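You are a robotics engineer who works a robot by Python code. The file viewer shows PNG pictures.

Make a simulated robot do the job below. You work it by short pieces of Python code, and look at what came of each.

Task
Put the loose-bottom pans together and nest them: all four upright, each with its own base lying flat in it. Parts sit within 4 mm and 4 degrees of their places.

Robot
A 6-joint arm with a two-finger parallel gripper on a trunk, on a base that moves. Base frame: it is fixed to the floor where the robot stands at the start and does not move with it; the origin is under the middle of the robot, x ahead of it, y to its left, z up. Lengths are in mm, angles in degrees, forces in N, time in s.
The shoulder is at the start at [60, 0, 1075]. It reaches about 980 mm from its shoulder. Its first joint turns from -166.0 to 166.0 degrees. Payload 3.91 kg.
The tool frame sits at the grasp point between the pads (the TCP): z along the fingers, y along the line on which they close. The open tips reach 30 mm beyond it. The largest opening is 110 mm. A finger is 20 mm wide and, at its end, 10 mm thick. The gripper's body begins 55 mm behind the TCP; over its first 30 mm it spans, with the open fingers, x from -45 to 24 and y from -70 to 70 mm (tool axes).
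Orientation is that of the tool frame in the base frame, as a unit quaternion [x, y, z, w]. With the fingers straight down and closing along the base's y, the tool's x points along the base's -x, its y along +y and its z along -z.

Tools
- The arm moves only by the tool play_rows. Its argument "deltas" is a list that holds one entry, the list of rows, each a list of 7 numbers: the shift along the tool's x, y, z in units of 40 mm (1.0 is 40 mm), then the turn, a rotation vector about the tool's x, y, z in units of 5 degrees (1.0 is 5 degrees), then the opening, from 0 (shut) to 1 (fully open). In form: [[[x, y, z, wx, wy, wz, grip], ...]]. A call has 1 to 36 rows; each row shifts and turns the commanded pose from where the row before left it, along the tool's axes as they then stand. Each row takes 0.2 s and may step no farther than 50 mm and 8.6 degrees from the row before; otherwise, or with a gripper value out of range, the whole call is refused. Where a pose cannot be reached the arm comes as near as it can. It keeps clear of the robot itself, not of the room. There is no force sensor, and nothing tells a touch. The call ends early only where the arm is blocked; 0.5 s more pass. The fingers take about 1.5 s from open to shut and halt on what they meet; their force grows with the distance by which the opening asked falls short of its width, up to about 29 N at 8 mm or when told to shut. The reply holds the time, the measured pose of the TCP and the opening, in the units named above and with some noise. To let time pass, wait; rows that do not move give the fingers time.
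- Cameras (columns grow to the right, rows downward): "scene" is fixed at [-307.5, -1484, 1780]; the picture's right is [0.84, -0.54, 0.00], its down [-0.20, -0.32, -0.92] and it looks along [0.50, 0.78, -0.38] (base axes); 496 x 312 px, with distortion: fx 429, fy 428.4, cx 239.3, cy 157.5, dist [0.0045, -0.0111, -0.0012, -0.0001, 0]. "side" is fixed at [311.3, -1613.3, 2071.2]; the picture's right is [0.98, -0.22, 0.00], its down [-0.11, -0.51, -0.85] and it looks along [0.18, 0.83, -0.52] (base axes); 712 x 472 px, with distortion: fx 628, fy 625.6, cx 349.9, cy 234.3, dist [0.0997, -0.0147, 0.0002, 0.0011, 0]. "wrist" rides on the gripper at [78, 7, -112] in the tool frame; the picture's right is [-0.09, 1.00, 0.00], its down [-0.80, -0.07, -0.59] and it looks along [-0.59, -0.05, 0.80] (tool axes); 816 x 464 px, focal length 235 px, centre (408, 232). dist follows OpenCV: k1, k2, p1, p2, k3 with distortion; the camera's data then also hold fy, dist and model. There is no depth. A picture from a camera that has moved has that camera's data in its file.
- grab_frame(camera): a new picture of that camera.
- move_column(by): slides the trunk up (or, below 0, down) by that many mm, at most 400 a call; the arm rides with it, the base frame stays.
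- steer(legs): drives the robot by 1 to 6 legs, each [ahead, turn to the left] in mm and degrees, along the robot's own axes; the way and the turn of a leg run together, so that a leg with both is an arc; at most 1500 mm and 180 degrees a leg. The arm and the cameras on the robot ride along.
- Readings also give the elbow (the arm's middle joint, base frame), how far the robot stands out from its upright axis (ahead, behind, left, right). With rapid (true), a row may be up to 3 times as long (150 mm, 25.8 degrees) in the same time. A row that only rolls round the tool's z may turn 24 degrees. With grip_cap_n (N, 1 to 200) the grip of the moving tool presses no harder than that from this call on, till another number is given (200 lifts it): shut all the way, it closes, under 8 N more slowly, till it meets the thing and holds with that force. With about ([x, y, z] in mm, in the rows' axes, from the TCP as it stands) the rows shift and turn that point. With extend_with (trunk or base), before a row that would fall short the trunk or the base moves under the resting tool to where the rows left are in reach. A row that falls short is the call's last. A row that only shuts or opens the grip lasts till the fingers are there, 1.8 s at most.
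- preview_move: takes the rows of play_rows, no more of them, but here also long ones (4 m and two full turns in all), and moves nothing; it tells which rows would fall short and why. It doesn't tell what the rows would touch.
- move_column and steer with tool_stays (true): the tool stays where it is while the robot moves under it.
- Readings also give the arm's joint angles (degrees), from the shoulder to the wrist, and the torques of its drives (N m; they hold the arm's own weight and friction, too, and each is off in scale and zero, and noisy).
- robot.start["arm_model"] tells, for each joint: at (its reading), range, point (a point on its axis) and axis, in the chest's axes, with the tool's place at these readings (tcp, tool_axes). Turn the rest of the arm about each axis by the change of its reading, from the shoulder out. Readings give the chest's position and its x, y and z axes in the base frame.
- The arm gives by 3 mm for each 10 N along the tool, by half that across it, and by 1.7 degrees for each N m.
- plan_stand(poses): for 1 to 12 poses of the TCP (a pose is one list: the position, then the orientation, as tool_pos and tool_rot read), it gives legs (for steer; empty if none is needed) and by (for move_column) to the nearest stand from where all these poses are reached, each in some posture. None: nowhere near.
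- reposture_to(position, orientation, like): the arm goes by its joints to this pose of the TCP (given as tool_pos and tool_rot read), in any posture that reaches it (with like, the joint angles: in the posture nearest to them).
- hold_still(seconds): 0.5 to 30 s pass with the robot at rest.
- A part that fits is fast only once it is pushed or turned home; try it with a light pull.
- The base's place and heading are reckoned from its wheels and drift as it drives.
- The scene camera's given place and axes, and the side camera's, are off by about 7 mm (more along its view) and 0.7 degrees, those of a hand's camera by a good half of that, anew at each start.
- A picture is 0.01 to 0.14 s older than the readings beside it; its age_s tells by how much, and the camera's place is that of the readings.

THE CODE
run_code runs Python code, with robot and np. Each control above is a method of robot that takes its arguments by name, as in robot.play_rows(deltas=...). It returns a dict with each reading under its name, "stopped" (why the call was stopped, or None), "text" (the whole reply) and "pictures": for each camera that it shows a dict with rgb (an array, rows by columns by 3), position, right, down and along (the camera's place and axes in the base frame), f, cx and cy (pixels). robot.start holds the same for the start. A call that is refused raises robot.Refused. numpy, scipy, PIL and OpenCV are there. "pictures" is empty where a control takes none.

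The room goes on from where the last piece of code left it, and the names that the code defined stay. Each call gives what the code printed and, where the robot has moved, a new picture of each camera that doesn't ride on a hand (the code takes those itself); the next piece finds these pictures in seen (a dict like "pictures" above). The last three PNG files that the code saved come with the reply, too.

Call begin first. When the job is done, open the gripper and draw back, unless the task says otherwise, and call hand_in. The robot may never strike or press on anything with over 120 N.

Request:
begin()

```text
The code runs in /workdir/runs/start0.
clock: 0.0
tool_pos: [372.2, -243.1, 1258.6]
tool_rot: [0.0, 1.0, 0.0, -0.001]
finger_gap: 110.3
joint angles: [37.8, -1.9, 0.0, 99.8, 0.0, 82.1, -37.8]
joint torques: [0.13, -9.98, 0.03, -8.58, -0.09, -0.07, 0.06]
elbow: [79.7, -17.5, 1475.5]
trunk travel left (down, up): [-500.0, 110.0]
robot x, y, heading: [0.5, -0.7, 0.0]
stands out: [428.0, 260.0, 263.0, 313.0]
chest position: [-0.9, -0.3, 1074.6]
chest axes: [[1.0, 0.0001, 0.0], [-0.0001, 1.0, 0.0], [0.0, 0.0, 1.0]]
at 0 s; pictures: scene, side
```

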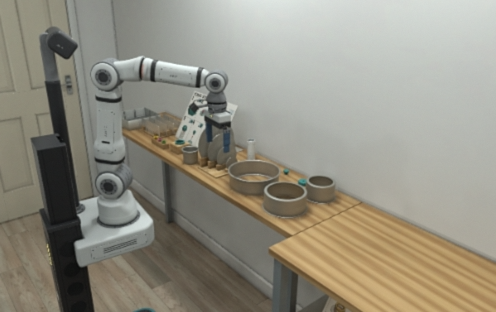

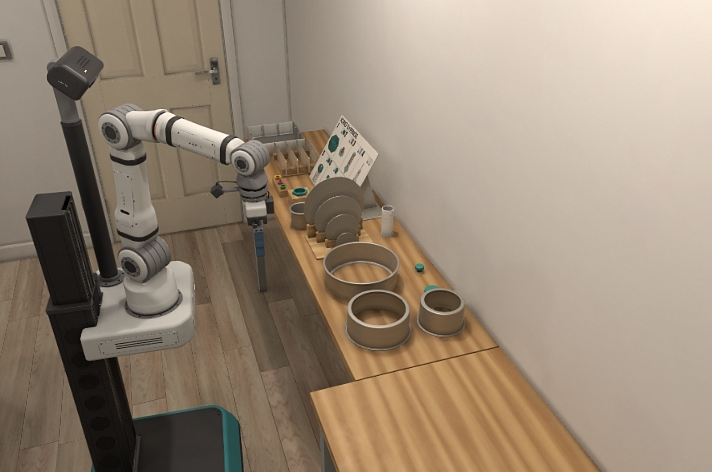

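```python
import cv2, json
from PIL import Image
print(robot.start.keys())
print(robot.start['arm_model'])
for k,p in robot.start['pictures'].items():
    print(k,{a:b for a,b in p.items() if a!='rgb'})
def save(rgb,name,crop=None,s=1):
    im=Image.fromarray(np.asarray(rgb).astype(np.uint8))
    if crop: im=im.crop(crop)
    if s!=1: im=im.resize((int(im.width*s),int(im.height*s)),Image.BICUBIC)
    im.save(name)
save(robot.start['pictures']['side']['rgb'],'a.png',(240,100,520,380),4)
save(robot.start['pictures']['scene']['rgb'],'b.png',(120,80,380,240),4)
r=robot.grab_frame(camera='wrist')
print(r['text']); p=r['pictures']['wrist']; print({a:b for a,b in p.items() if a!='rgb'})
save(p['rgb'],'c.png')
```

```text
dict_keys(['stopped', 'text', 'clock', 'tool_pos', 'tool_rot', 'finger_gap', 'joint angles', 'joint torques', 'elbow', 'trunk travel left (down, up)', 'robot x, y, heading', 'stands out', 'chest position', 'chest axes', 'pictures', 'arm_model'])
{'at': [37.8, -1.91, 0.0, 99.85, 0.0, 82.06, -37.79], 'range': [[-164.0, 164.0], [-84.0, 118.0], [0.0, 0.0], [2.0, 147.0], [-164.0, 164.0], [-115.0, 115.0], [-172.0, 172.0]], 'point': [[60.0, 0.0, -159.8], [60.0, 0.0, 0.2], [56.8, 2.4, 120.1], [79.3, -15.0, 401.2], [176.0, -90.1, 422.3], [372.9, -242.8, 387.5], [372.9, -242.8, 317.5]], 'axis': [[0.0, 0.0, -1.0], [0.613, 0.7901, 0.0], [0.0, 0.0, 0.0], [0.613, 0.7901, 0.0], [0.7825, -0.6071, -0.1381], [0.613, 0.7901, 0.0], [-0.0001, 0.0, -1.0]], 'slides': [False, False, False, False, False, False, False], 'tcp': [372.9, -242.8, 182.5], 'tool_axes': [[-1.0, 0.0002, 0.0001], [0.0002, 1.0, 0.0], [-0.0001, 0.0, -1.0]]}
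scene {'position': array([ -307.5, -1484. ,  1780. ]), 'right': array([ 0.843 , -0.5378,  0.    ]), 'down': array([-0.2048, -0.321 , -0.9247]), 'along': array([ 0.4973,  0.7795, -0.3808]), 'f': 429.0, 'cx': 239.3, 'cy': 157.5, 'fy': 428.4, 'dist': array([ 0.0045, -0.0111, -0.0012, -0.0001,  0.    ]), 'model': 'radial', 'age_s': 0.125}
wrist {'position': array([ 295.3, -237.1, 1368.8]), 'right': array([ 8.790e-02,  9.961e-01, -1.000e-04]), 'down': array([ 0.8018, -0.0707,  0.5935]), 'along': array([ 0.5912, -0.0523, -0.8049]), 'f': 235.3, 'cx': 408.0, 'cy': 232.0, 'age_s': 0.099}
side {'position': array([  311.3, -1613.3,  2071.2]), 'right': array([ 0.9764, -0.2161,  0.    ]), 'down': array([-0.1122, -0.5069, -0.8547]), 'along': array([ 0.1847,  0.8345, -0.5192]), 'f': 628.0, 'cx': 349.9, 'cy': 234.3, 'fy': 625.6, 'dist': array([ 0.0997, -0.0147,  0.0002,  0.0011,  0.    ]), 'model': 'radial', 'age_s': 0.118}
taken
{'position': array([ 295.3, -237.1, 1368.8]), 'right': array([ 8.790e-02,  9.961e-01, -1.000e-04]), 'down': array([ 0.8018, -0.0707,  0.5935]), 'along': array([ 0.5912, -0.0523, -0.8049]), 'f': 235.3, 'cx': 408.0, 'cy': 232.0, 'age_s': 0.099}
at 0 s; pictures: a.png, b.png, c.png
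```

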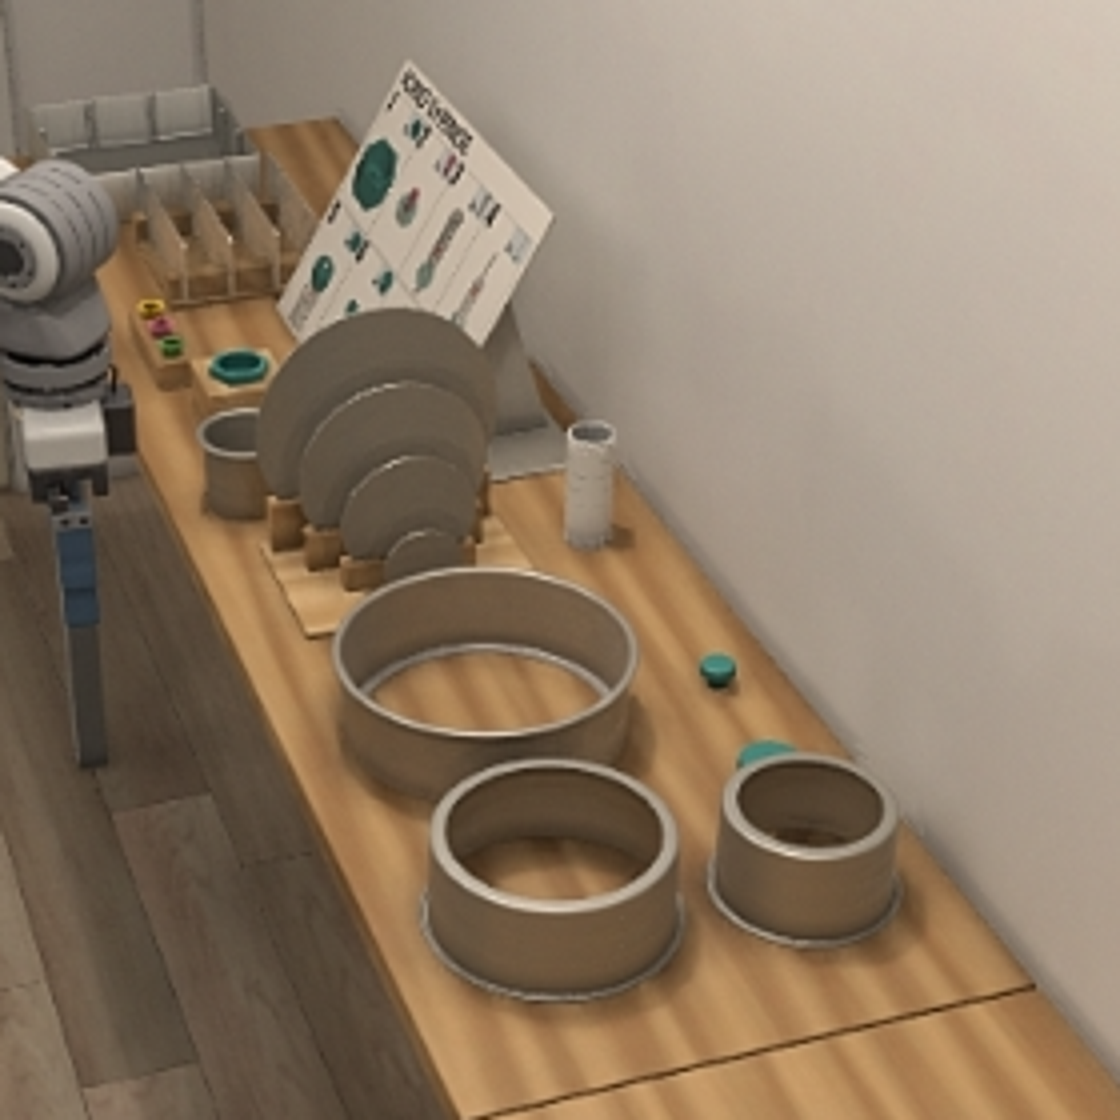

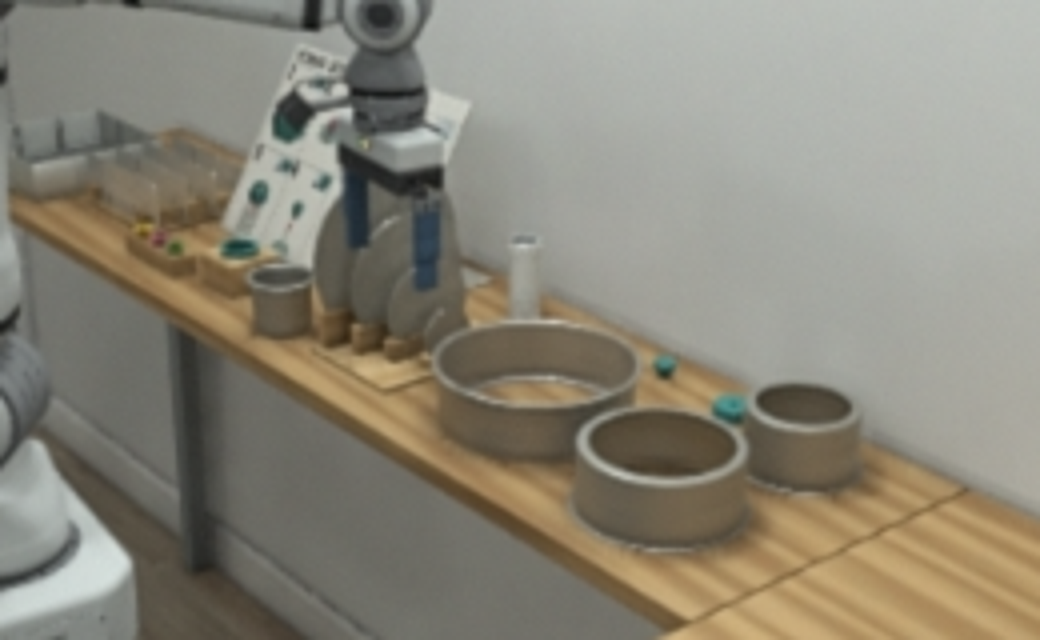

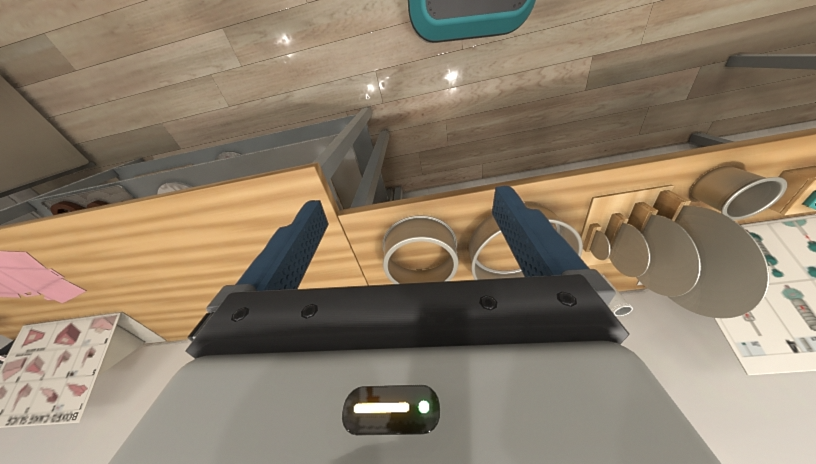

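```python
from scipy.spatial.transform import Rotation as Rot, Slerp
from scipy.optimize import least_squares
np.set_printoptions(precision=2,suppress=True,linewidth=150)
def Rc(p): return np.array([p['right'],p['down'],p['along']],float)
def Kd(p):
    K=np.array([[p['f'],0,p['cx']],[0,p.get('fy',p['f']),p['cy']],[0,0,1.]])
    return K,np.array(p.get('dist',np.zeros(5)),float)
def ray(p,uv):
    K,d=Kd(p)
    n=cv2.undistortPoints(np.array(uv,float).reshape(-1,1,2),K,d).reshape(-1,2)
    v=np.c_[n,np.ones(len(n))]@Rc(p)
    v/=np.linalg.norm(v,axis=1)[:,None]
    return v if np.ndim(uv)>1 else v[0]
def proj(p,X):
    X=np.atleast_2d(X).astype(float)
    c=(X-p['position'])@Rc(p).T
    K,d=Kd(p)
    x=c[:,0]/c[:,2];y=c[:,1]/c[:,2];r2=x*x+y*y
    k=1+d[0]*r2+d[1]*r2**2+d[4]*r2**3
    xd=x*k+2*d[2]*x*y+d[3]*(r2+2*x*x); yd=y*k+d[2]*(r2+2*y*y)+2*d[3]*x*y
    return np.c_[K[0,0]*xd+K[0,2],K[1,1]*yd+K[1,2]]
def onz(p,uv,z):
    v=ray(p,uv); 
    t=(z-p['position'][2])/v[...,2]
    return p['position']+v*np.asarray(t)[...,None]
def tri(obs):
    A=np.zeros((3,3));b=np.zeros(3)
    for p,uv in obs:
        v=ray(p,uv);M=np.eye(3)-np.outer(v,v);A+=M;b+=M@p['position']
    X=np.linalg.solve(A,b)
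    return X,[float(np.round(np.linalg.norm(np.cross(X-p['position'],ray(p,uv))),1)) for p,uv in obs]
S0=robot.start['pictures']['side'];C0=robot.start['pictures']['scene'];W0=p
sd=lambda x,y:(240+x/4,100+y/4)
sc=lambda x,y:(120+x/4,80+y/4)
print('bench seam far',tri([(S0,sd(1035,987)),(C0,sc(965,490))]))
print('bench seam near',tri([(S0,sd(470,1118)),(C0,sc(688,622)),(W0,(337,210))]))
print('ring2 top',tri([(S0,sd(553,832)),(C0,sc(660,447)),(W0,(421,262))]))
print('ring3 top',tri([(S0,sd(810,803)),(C0,sc(804,404))]))
print('ring1 top',tri([(S0,sd(486,652)),(C0,sc(536,362))]))
print('ring4 top',tri([(S0,sd(245,432)),(C0,sc(281,276)),(W0,(755,198))]))
print('tube top',tri([(S0,sd(591,432)),(C0,sc(524,241)),(W0,(623,310))]))
print('knob',tri([(S0,sd(717,665)),(C0,sc(665,362))]))
print('rack corner',tri([(S0,sd(307,635)),(C0,sc(388,388)),(W0,(592,197))]))
```

```text
bench seam far (array([ 994.2 , -407.99,  908.5 ]), [3.1, 3.1])
bench seam near (array([ 586.6 , -434.45,  891.11]), [5.7, 12.5, 16.9])
ring2 top (array([ 698.58, -243.09,  962.82]), [1.9, 12.5, 10.8])
ring3 top (array([ 871.64, -283.39,  991.7 ]), [2.2, 2.2])
ring1 top (array([694.07, -41.46, 989.67]), [4.9, 4.9])
ring4 top (array([565.79, 365.02, 985.52]), [9.3, 10.6, 14.4])
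tube top (array([ 866.19,  260.44, 1003.65]), [7.1, 12.4, 8.2])
knob (array([887.76, -30.46, 940.25]), [3.4, 3.4])
rack corner (array([584.23, 133.79, 911.53]), [7.6, 15.0, 13.7])
at 0 s; pictures: none, as the robot has not moved
```

```python
ST={'r':robot.start,'g':1.0}
def upd(r):
    if 'tool_pos' in r: ST['r']=r
    return r
def cur():
    r=ST['r']; return np.array(r['tool_pos'],float),Rot.from_quat(r['tool_rot']).as_matrix()
def show(r=None):
    r=r or ST['r']
    P,R=np.array(r['tool_pos']),Rot.from_quat(r['tool_rot']).as_matrix()
    print('t',r['clock'],'pos',P,'x',np.round(R[:,0],3).tolist(),'z',np.round(R[:,2],3).tolist(),'gap',r['finger_gap'],'q',r['joint angles'],'stop',r.get('stopped'))
def rows_between(P0,R0,P1,R1,g,v=40,w=7.5):
    d=np.linalg.norm(P1-P0); rv=Rot.from_matrix(R0.T@R1).as_rotvec(); a=np.degrees(np.linalg.norm(rv))
    n=max(1,int(np.ceil(max(d/v,a/w))))
    rows=[];R=R0.copy()
    for i in range(n):
        sh=R.T@((P1-P0)/n)
        rows.append([*(sh/40),*(np.degrees(rv/n)/5),g])
        R=R@Rot.from_rotvec(rv/n).as_matrix()
    return [[float(x) for x in r] for r in rows]
def Rdown(yaw=0,pitch=0,roll=0):
    # yaw about base z; pitch>0 tilts the fingers toward the heading
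    R0=np.array([[-1,0,0],[0,1,0],[0,0,-1.]])
    return Rot.from_euler('z',yaw,degrees=True).as_matrix()@Rot.from_euler('y',-pitch,degrees=True).as_matrix()@Rot.from_euler('x',roll,degrees=True).as_matrix()@R0
def play(rows,**kw):
    for i in range(0,len(rows),36):
        r=upd(robot.play_rows(deltas=[rows[i:i+36]],**kw))
        if r['stopped']: 
            print('STOPPED',r['stopped']); break
    return r
def path_rows(wps,g=None,v=40,w=7.5,start=None):
    P0,R0=start or cur(); g=ST['g'] if g is None else g
    rows=[]
    for P1,R1 in wps:
        P1=np.array(P1,float); R1=R0 if R1 is None else R1
        rows+=rows_between(P0,R0,P1,R1,g,v,w);P0,R0=P1,R1
    return rows
def go(P,R=None,g=None,v=40,w=7.5,quiet=False,**kw):
    if g is not None: ST['g']=g
    r=play(path_rows([(P,R)],v=v,w=w),**kw)
    if not quiet: show()
    return r
def prev(wps,start=None):
    rows=path_rows(wps,v=300,w=45)
    r=robot.preview_move(deltas=[rows]); print(r['text']); return r
PICS={}
def wrist(name=None,s=1,crop=None):
    r=robot.grab_frame(camera='wrist'); p=r['pictures']['wrist']
    p['tool']=cur()
    if name: PICS[name]=p; save(p['rgb'],name+'.png',crop,s)
    return p
prev([((680,-243,1258),Rdown(0,0))])
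go((660,-243,1258),Rdown(0,0))
print(ST['r']['text'])
p=wrist('w1',2)
```

```text
every row is in reach
t 2.1 pos [ 660.9 -244.3 1257.6] x [-1.0, 0.0, 0.004] z [-0.004, 0.0, -1.0] gap 110.3 q [22.0, 41.9, 0.0, 35.9, -0.1, 102.3, -22.0] stop None
clock: 2.1
tool_pos: [660.9, -244.3, 1257.6]
tool_rot: [0.0, 1.0, 0.0, -0.002]
finger_gap: 110.3
joint angles: [22.0, 41.9, 0.0, 35.9, -0.1, 102.3, -22.0]
joint torques: [0.42, -24.92, 0.05, -7.71, 0.01, -0.14, 0.0]
elbow: [333.6, -110.9, 1346.8]
joints allow a turn about the tool's z of: [190.0, -150.0]
trunk travel left (down, up): [-500.0, 110.0]
robot x, y, heading: [0.5, -0.7, 0.0]
stands out: [712.0, 260.0, 263.0, 313.0]
chest position: [-0.9, -0.3, 1074.7]
chest axes: [[1.0, 0.0, 0.0], [0.0, 1.0, 0.0], [0.0, 0.0, 1.0]]
at 2 s; pictures: scene, side, w1.png
```

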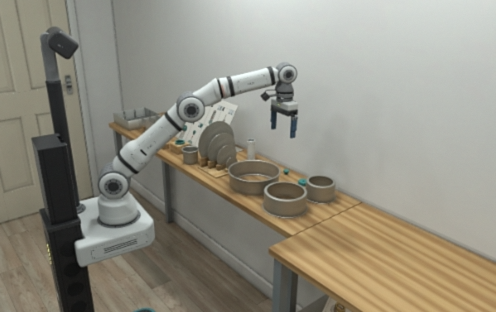

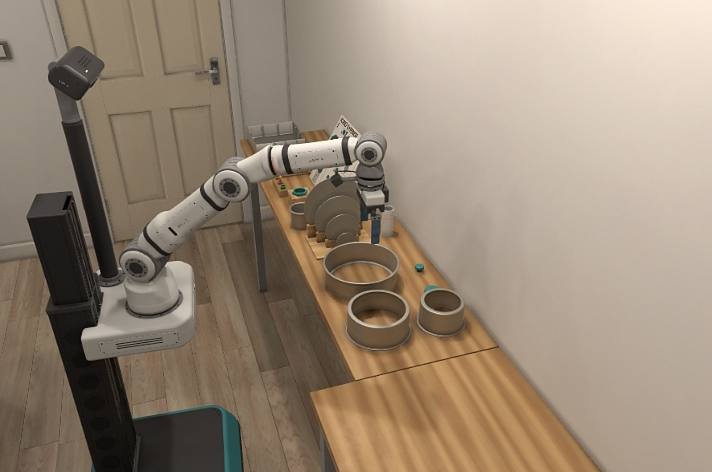

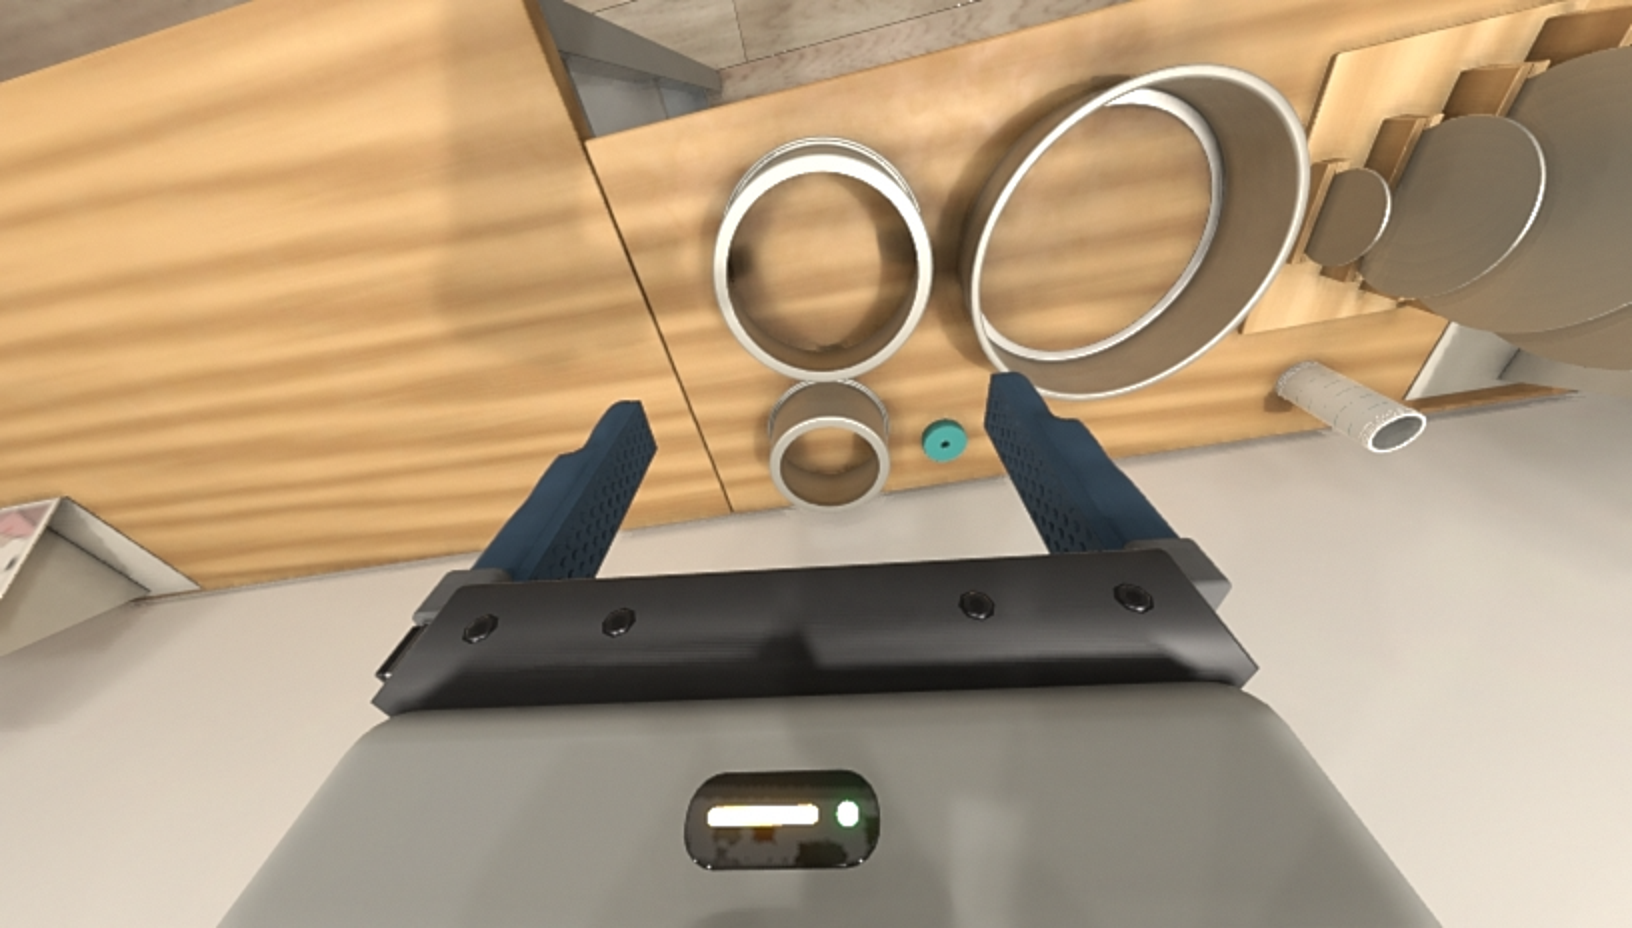

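```python
go((640,-30,1250),Rdown(0,0)); p=wrist('w2',2)
go((560,220,1270),Rdown(0,0)); p=wrist('w3',2)
go((480,380,1230),Rdown(0,0)); p=wrist('w4',2)
```

```text
t 3.9 pos [ 640.6  -29.3 1249.2] x [-1.0, 0.0, -0.006] z [0.006, 0.004, -1.0] gap 110.3 q [2.9, 26.0, 0.0, 64.2, 0.1, 89.5, -2.9] stop None
t 5.8 pos [ 559.4  219.5 1269.3] x [-1.0, 0.002, -0.002] z [0.002, -0.006, -1.0] gap 110.3 q [-23.9, 20.5, 0.0, 69.3, -0.3, 90.2, 24.0] stop None
t 7.3 pos [ 479.4  381.7 1231. ] x [-1.0, 0.002, -0.002] z [0.002, 0.004, -1.0] gap 110.3 q [-42.3, 23.6, 0.0, 70.8, 0.0, 85.5, 42.4] stop None
at 7 s; pictures: scene, side, w2.png, w3.png, w4.png
```

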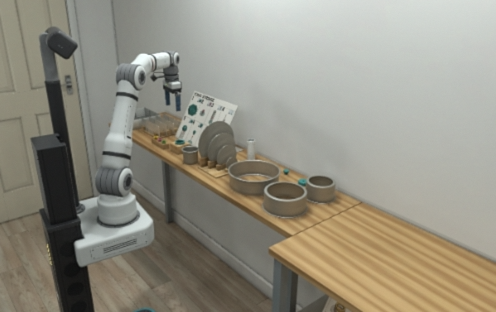

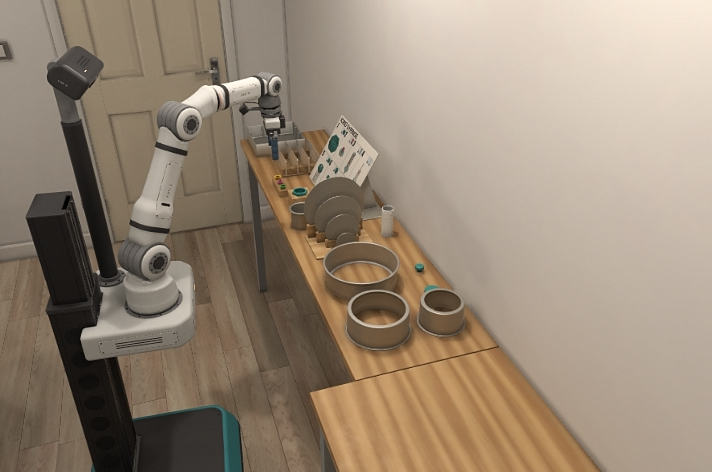

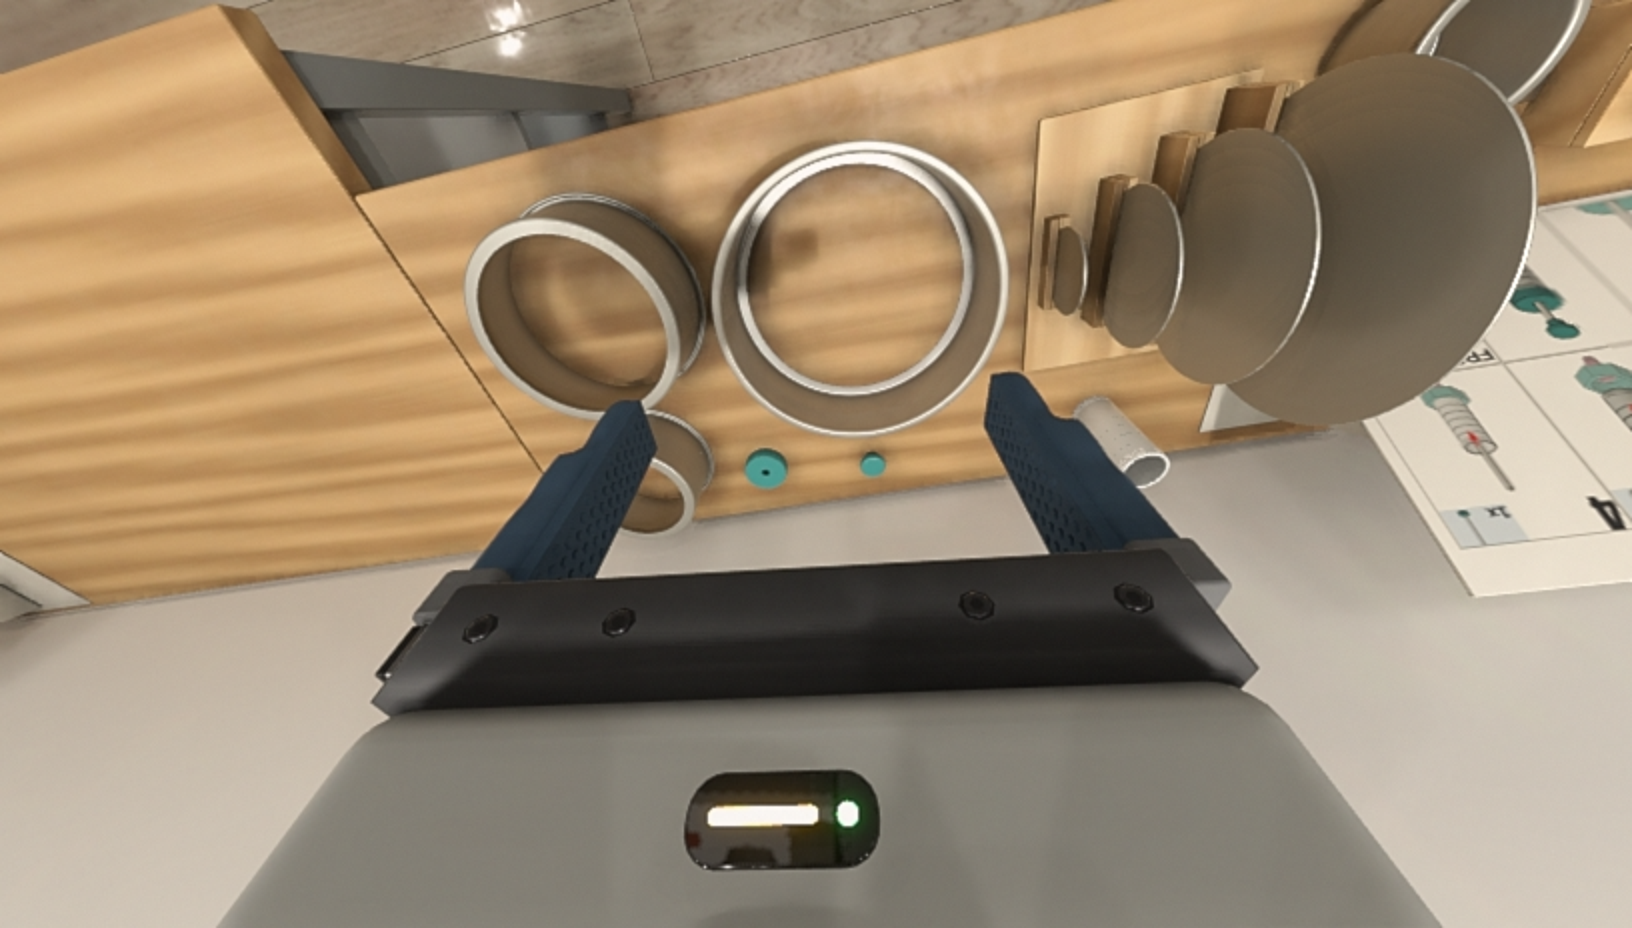

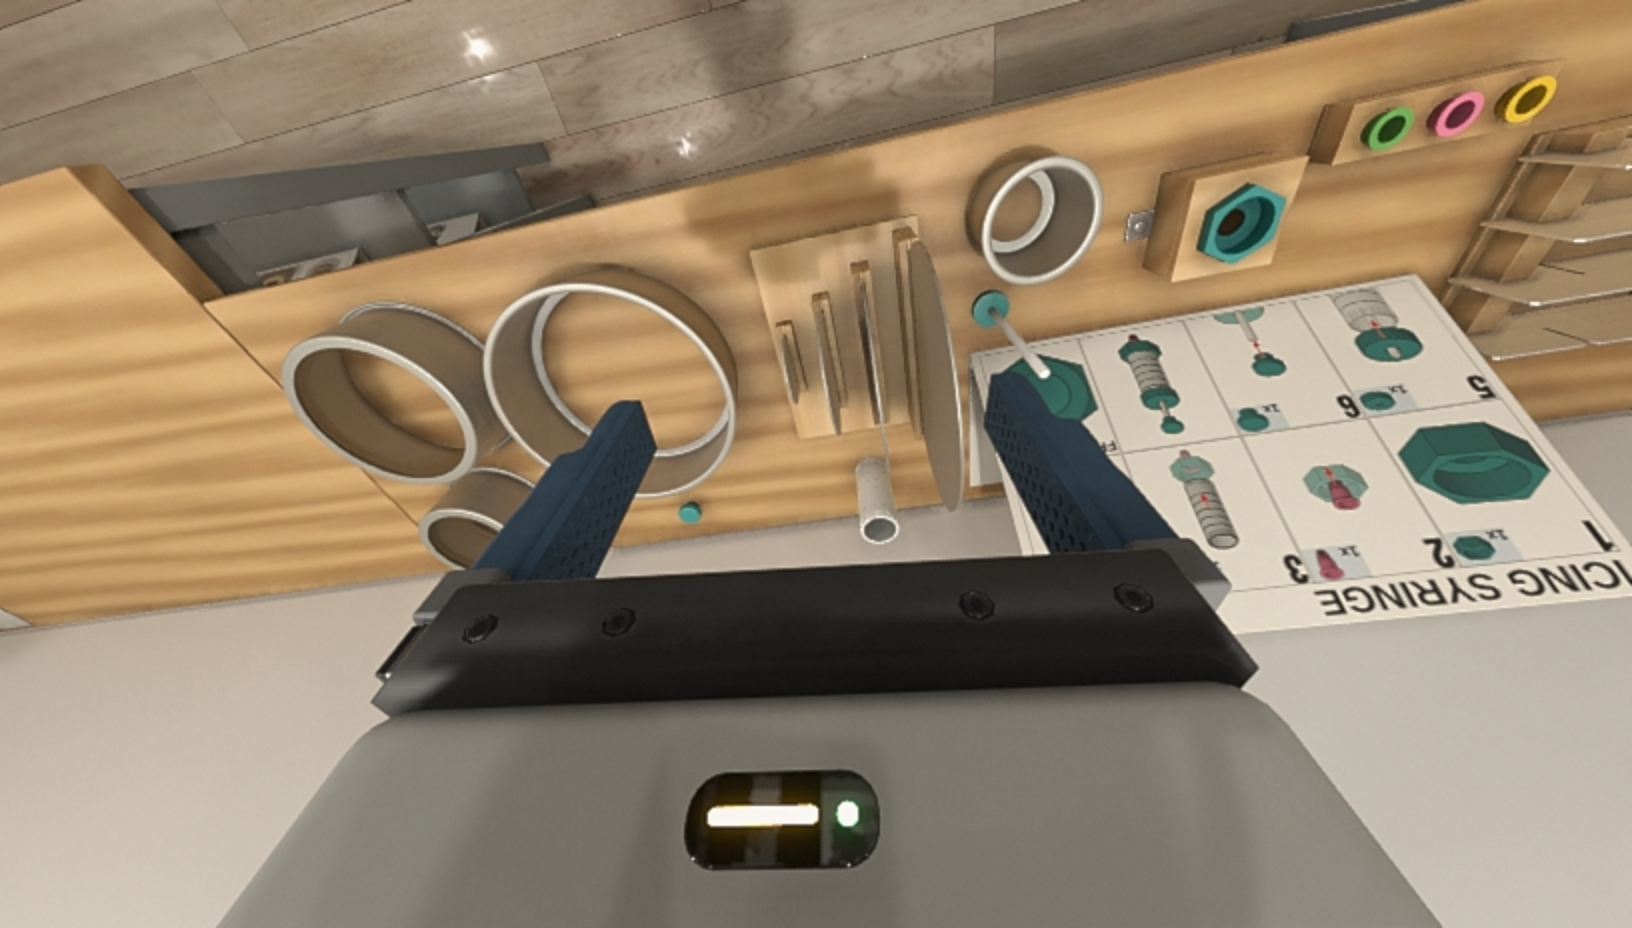

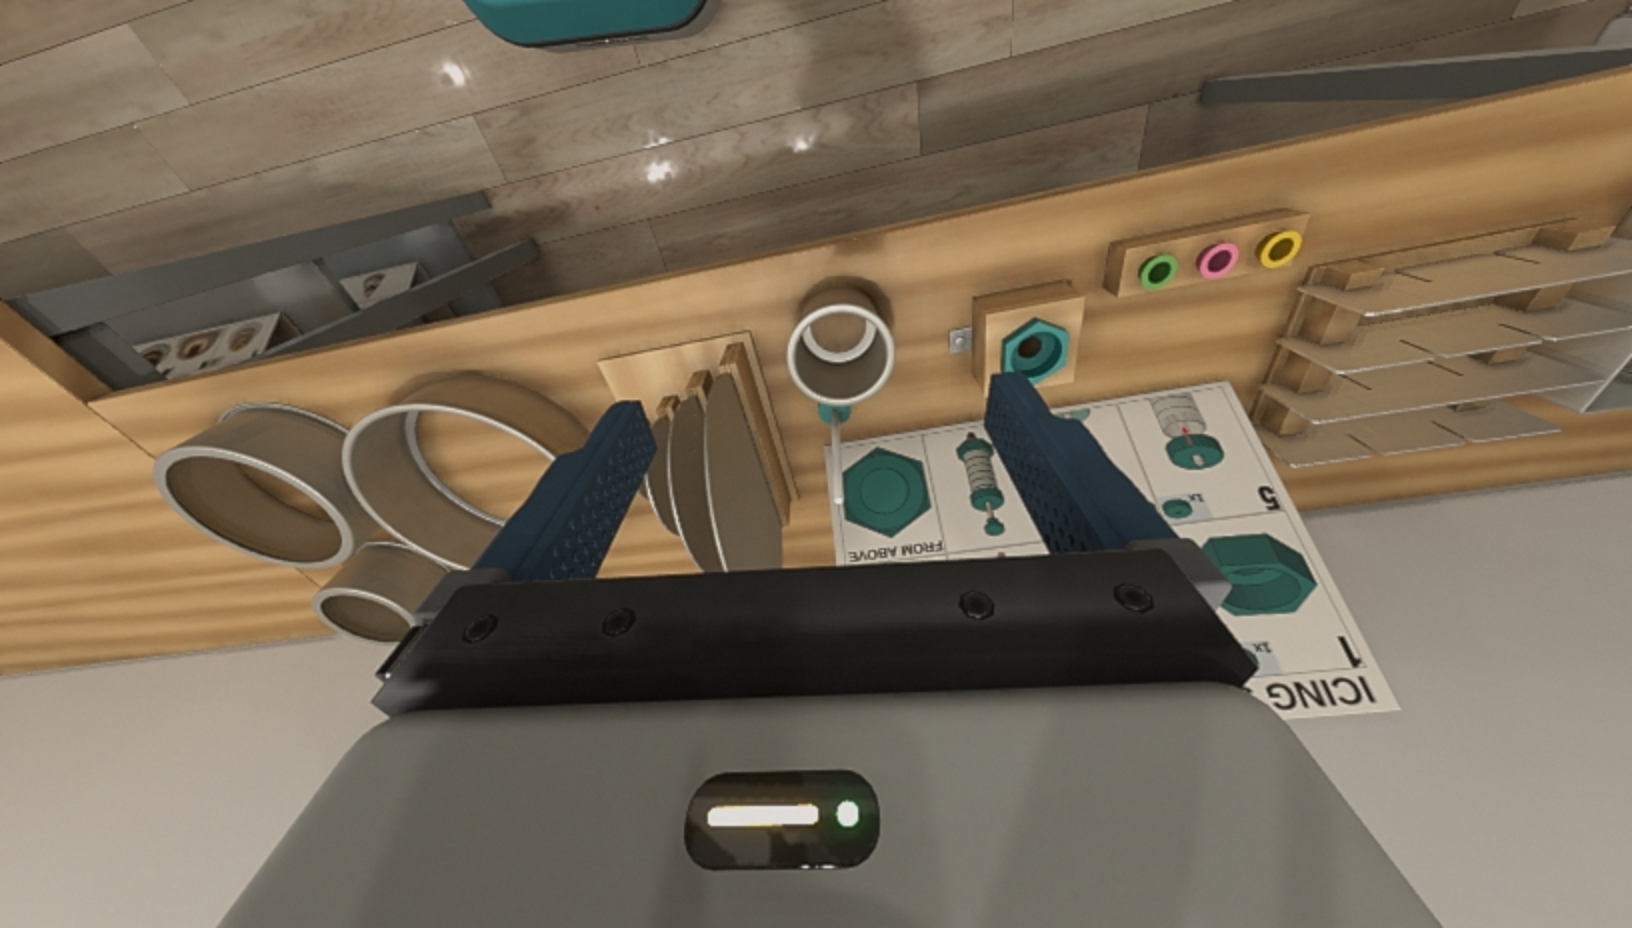

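```python
go((540,300,1270),Rdown(0,0),quiet=True)
go((620,40,1230),Rdown(60,0)); p=wrist('w5',2)
go((650,-80,1160),Rdown(90,0)); p=wrist('w6',2)
go((680,-200,1130),Rdown(0,0)); p=wrist('w7',2)
```

```text
t 10.4 pos [ 620.    41.3 1232. ] x [-0.5, -0.866, -0.0] z [0.0, 0.0, -1.0] gap 110.3 q [-4.1, 22.8, 0.0, 72.0, 0.0, 85.2, -56.0] stop None
t 11.8 pos [ 649.6  -80.9 1156.3] x [-0.006, -1.0, -0.001] z [0.004, 0.001, -1.0] gap 110.3 q [7.9, 28.7, 0.0, 74.1, 0.2, 77.0, -97.6] stop None
t 14.8 pos [ 680. -201. 1132.] x [-1.0, -0.006, 0.002] z [-0.002, -0.0, -1.0] gap 110.3 q [17.9, 39.3, 0.0, 60.3, -0.1, 80.7, -18.2] stop None
at 15 s; pictures: scene, side, w5.png, w6.png, w7.png
```

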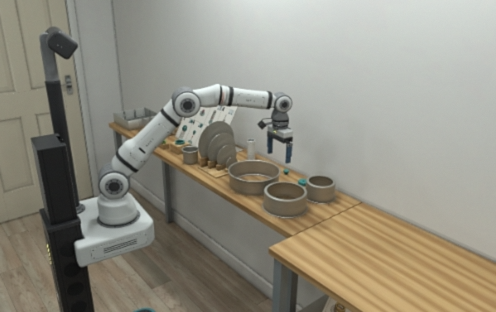

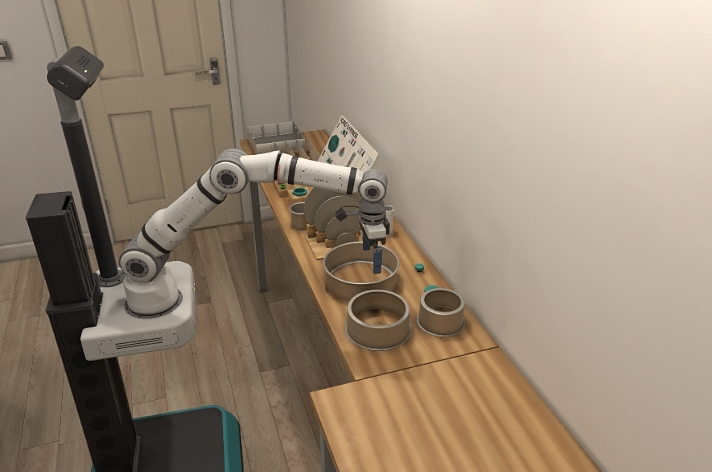

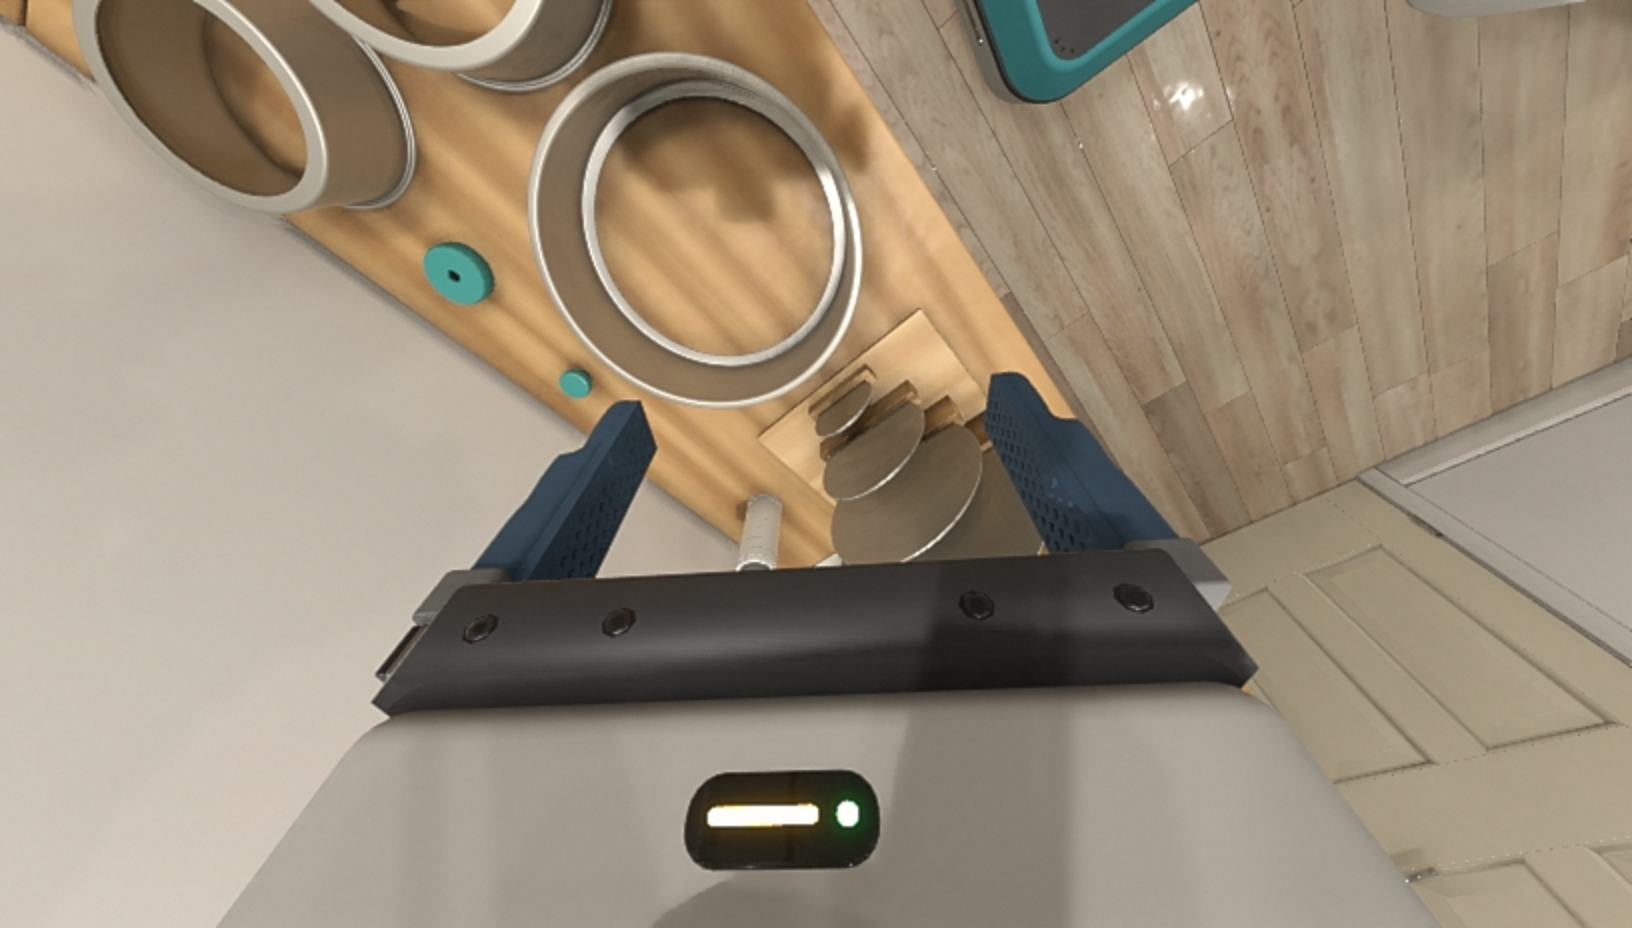

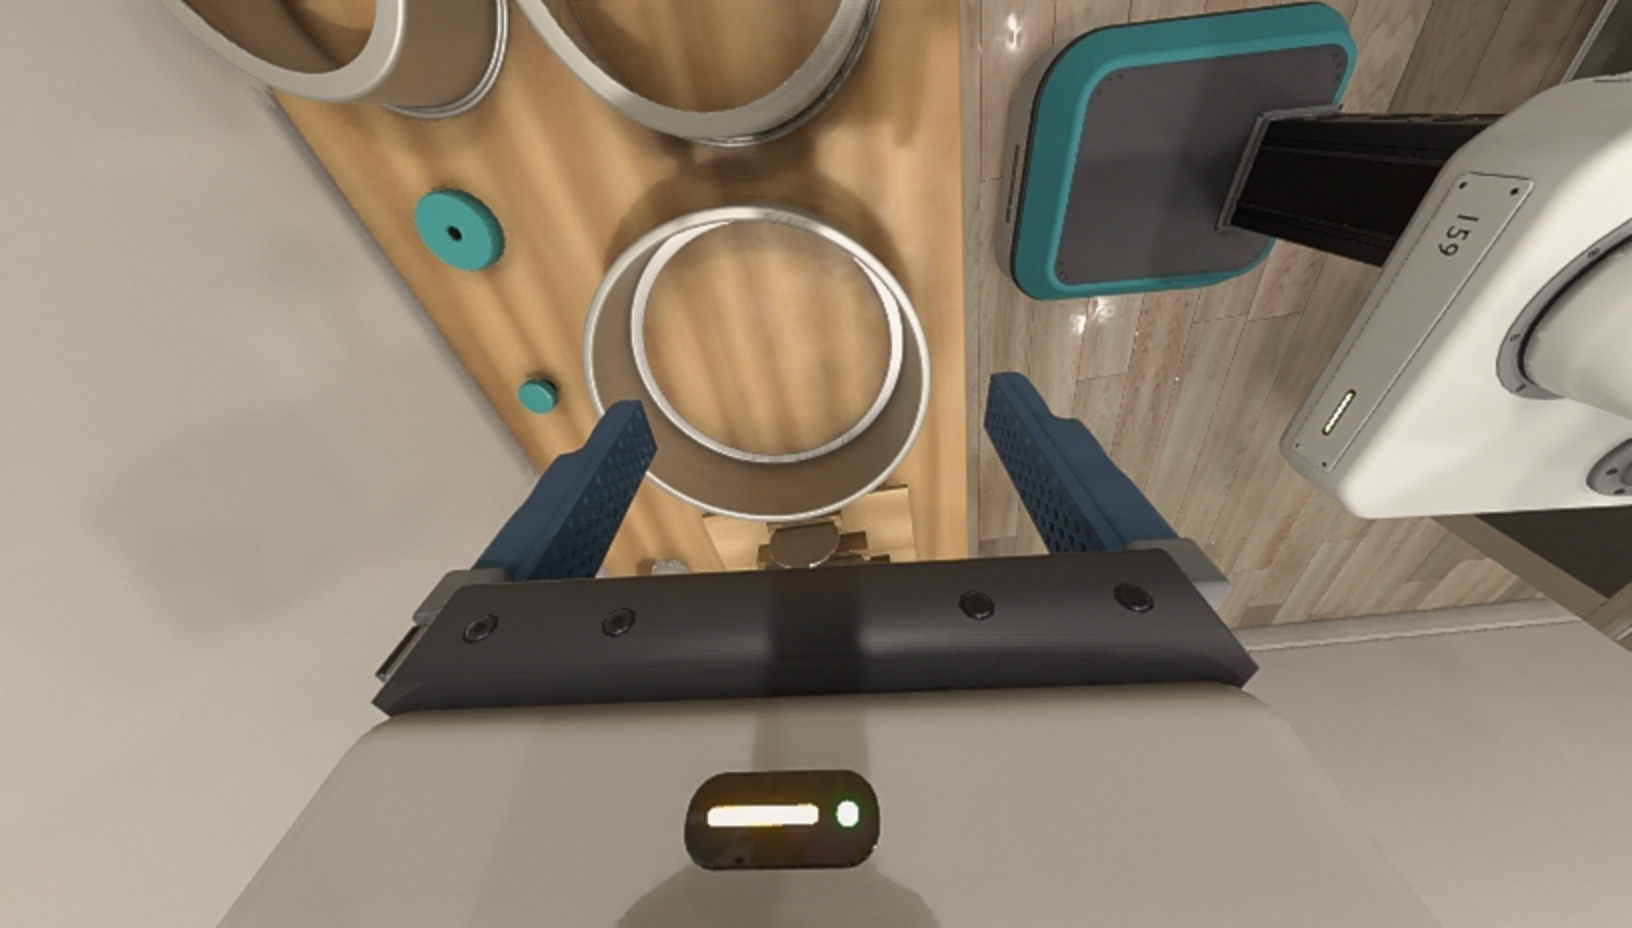

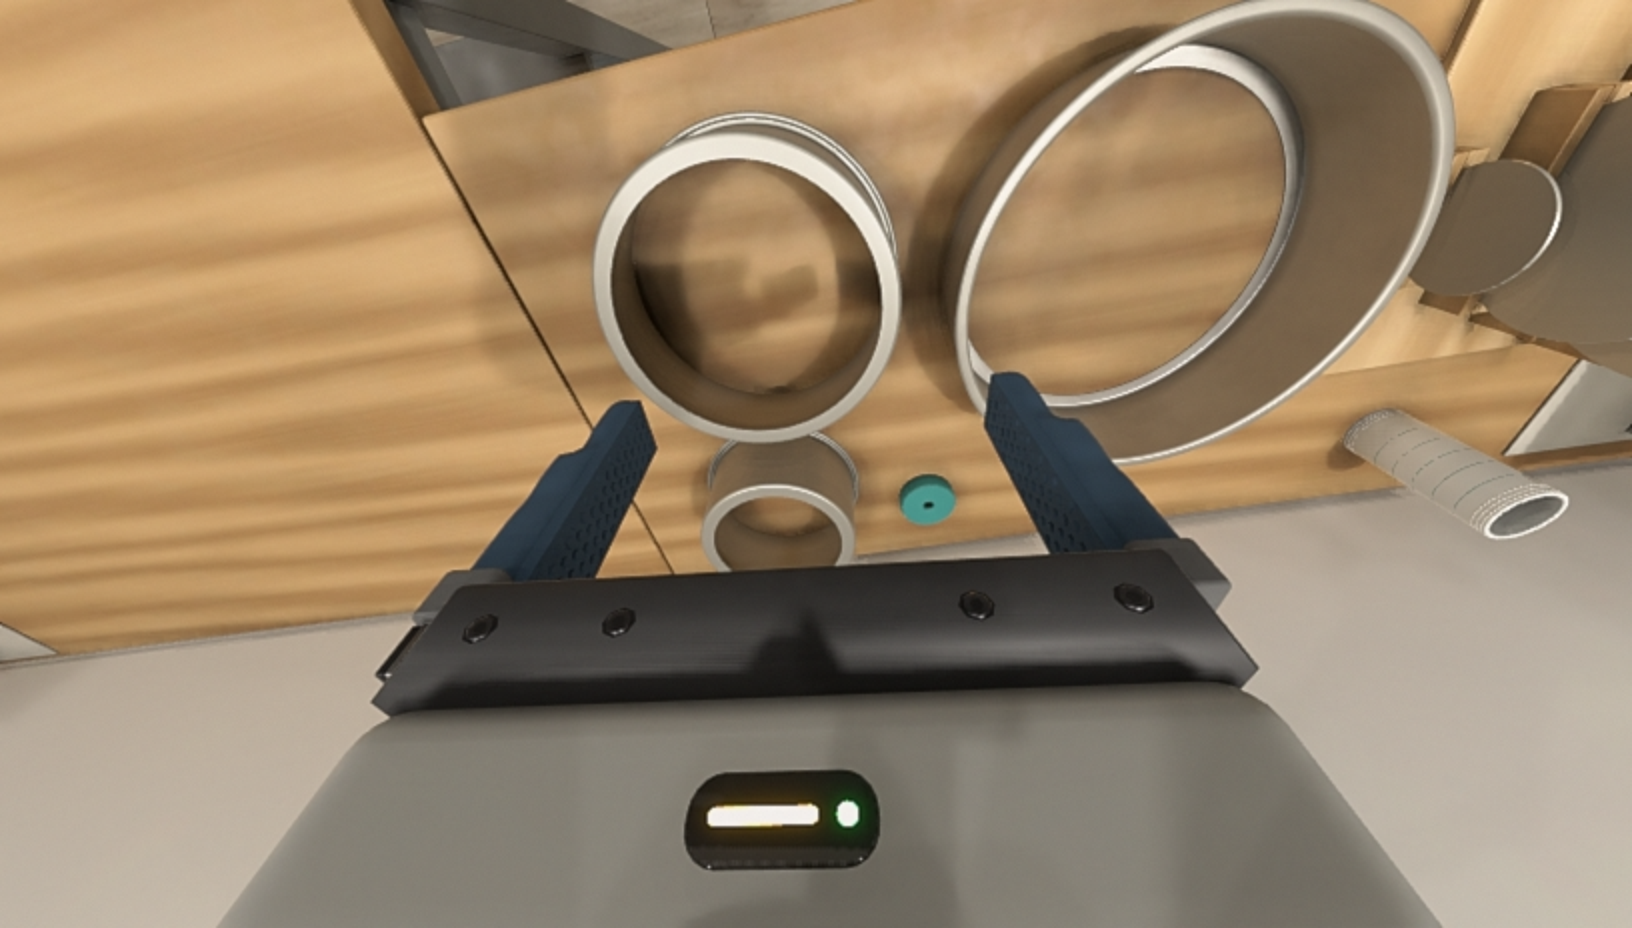

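```python
go((690,-160,1170),Rdown(-90,0)); p=wrist('w8',2)
go((640,-60,1140),Rdown(-40,0)); p=wrist('w9',2)
go((560,-20,1120),Rdown(5,0)); p=wrist('w10',2)
```

```text
t 18.0 pos [ 691.2 -159.4 1171. ] x [0.001, 1.0, 0.0] z [0.003, -0.0, -1.0] gap 110.3 q [14.2, 38.6, 0.0, 55.6, 0.0, 85.8, 75.9] stop None
t 19.9 pos [ 641.1  -60.3 1138.9] x [-0.767, 0.641, 0.001] z [-0.003, -0.001, -1.0] gap 110.3 q [5.9, 27.4, 0.0, 79.0, -0.1, 73.7, 34.0] stop None
t 21.6 pos [ 558.   -19.2 1119.4] x [-0.996, -0.086, -0.0] z [0.0, 0.0, -1.0] gap 110.3 q [2.2, 16.1, 0.0, 99.2, 0.0, 64.5, -7.2] stop None
at 22 s; pictures: scene, side, w8.png, w9.png, w10.png
```

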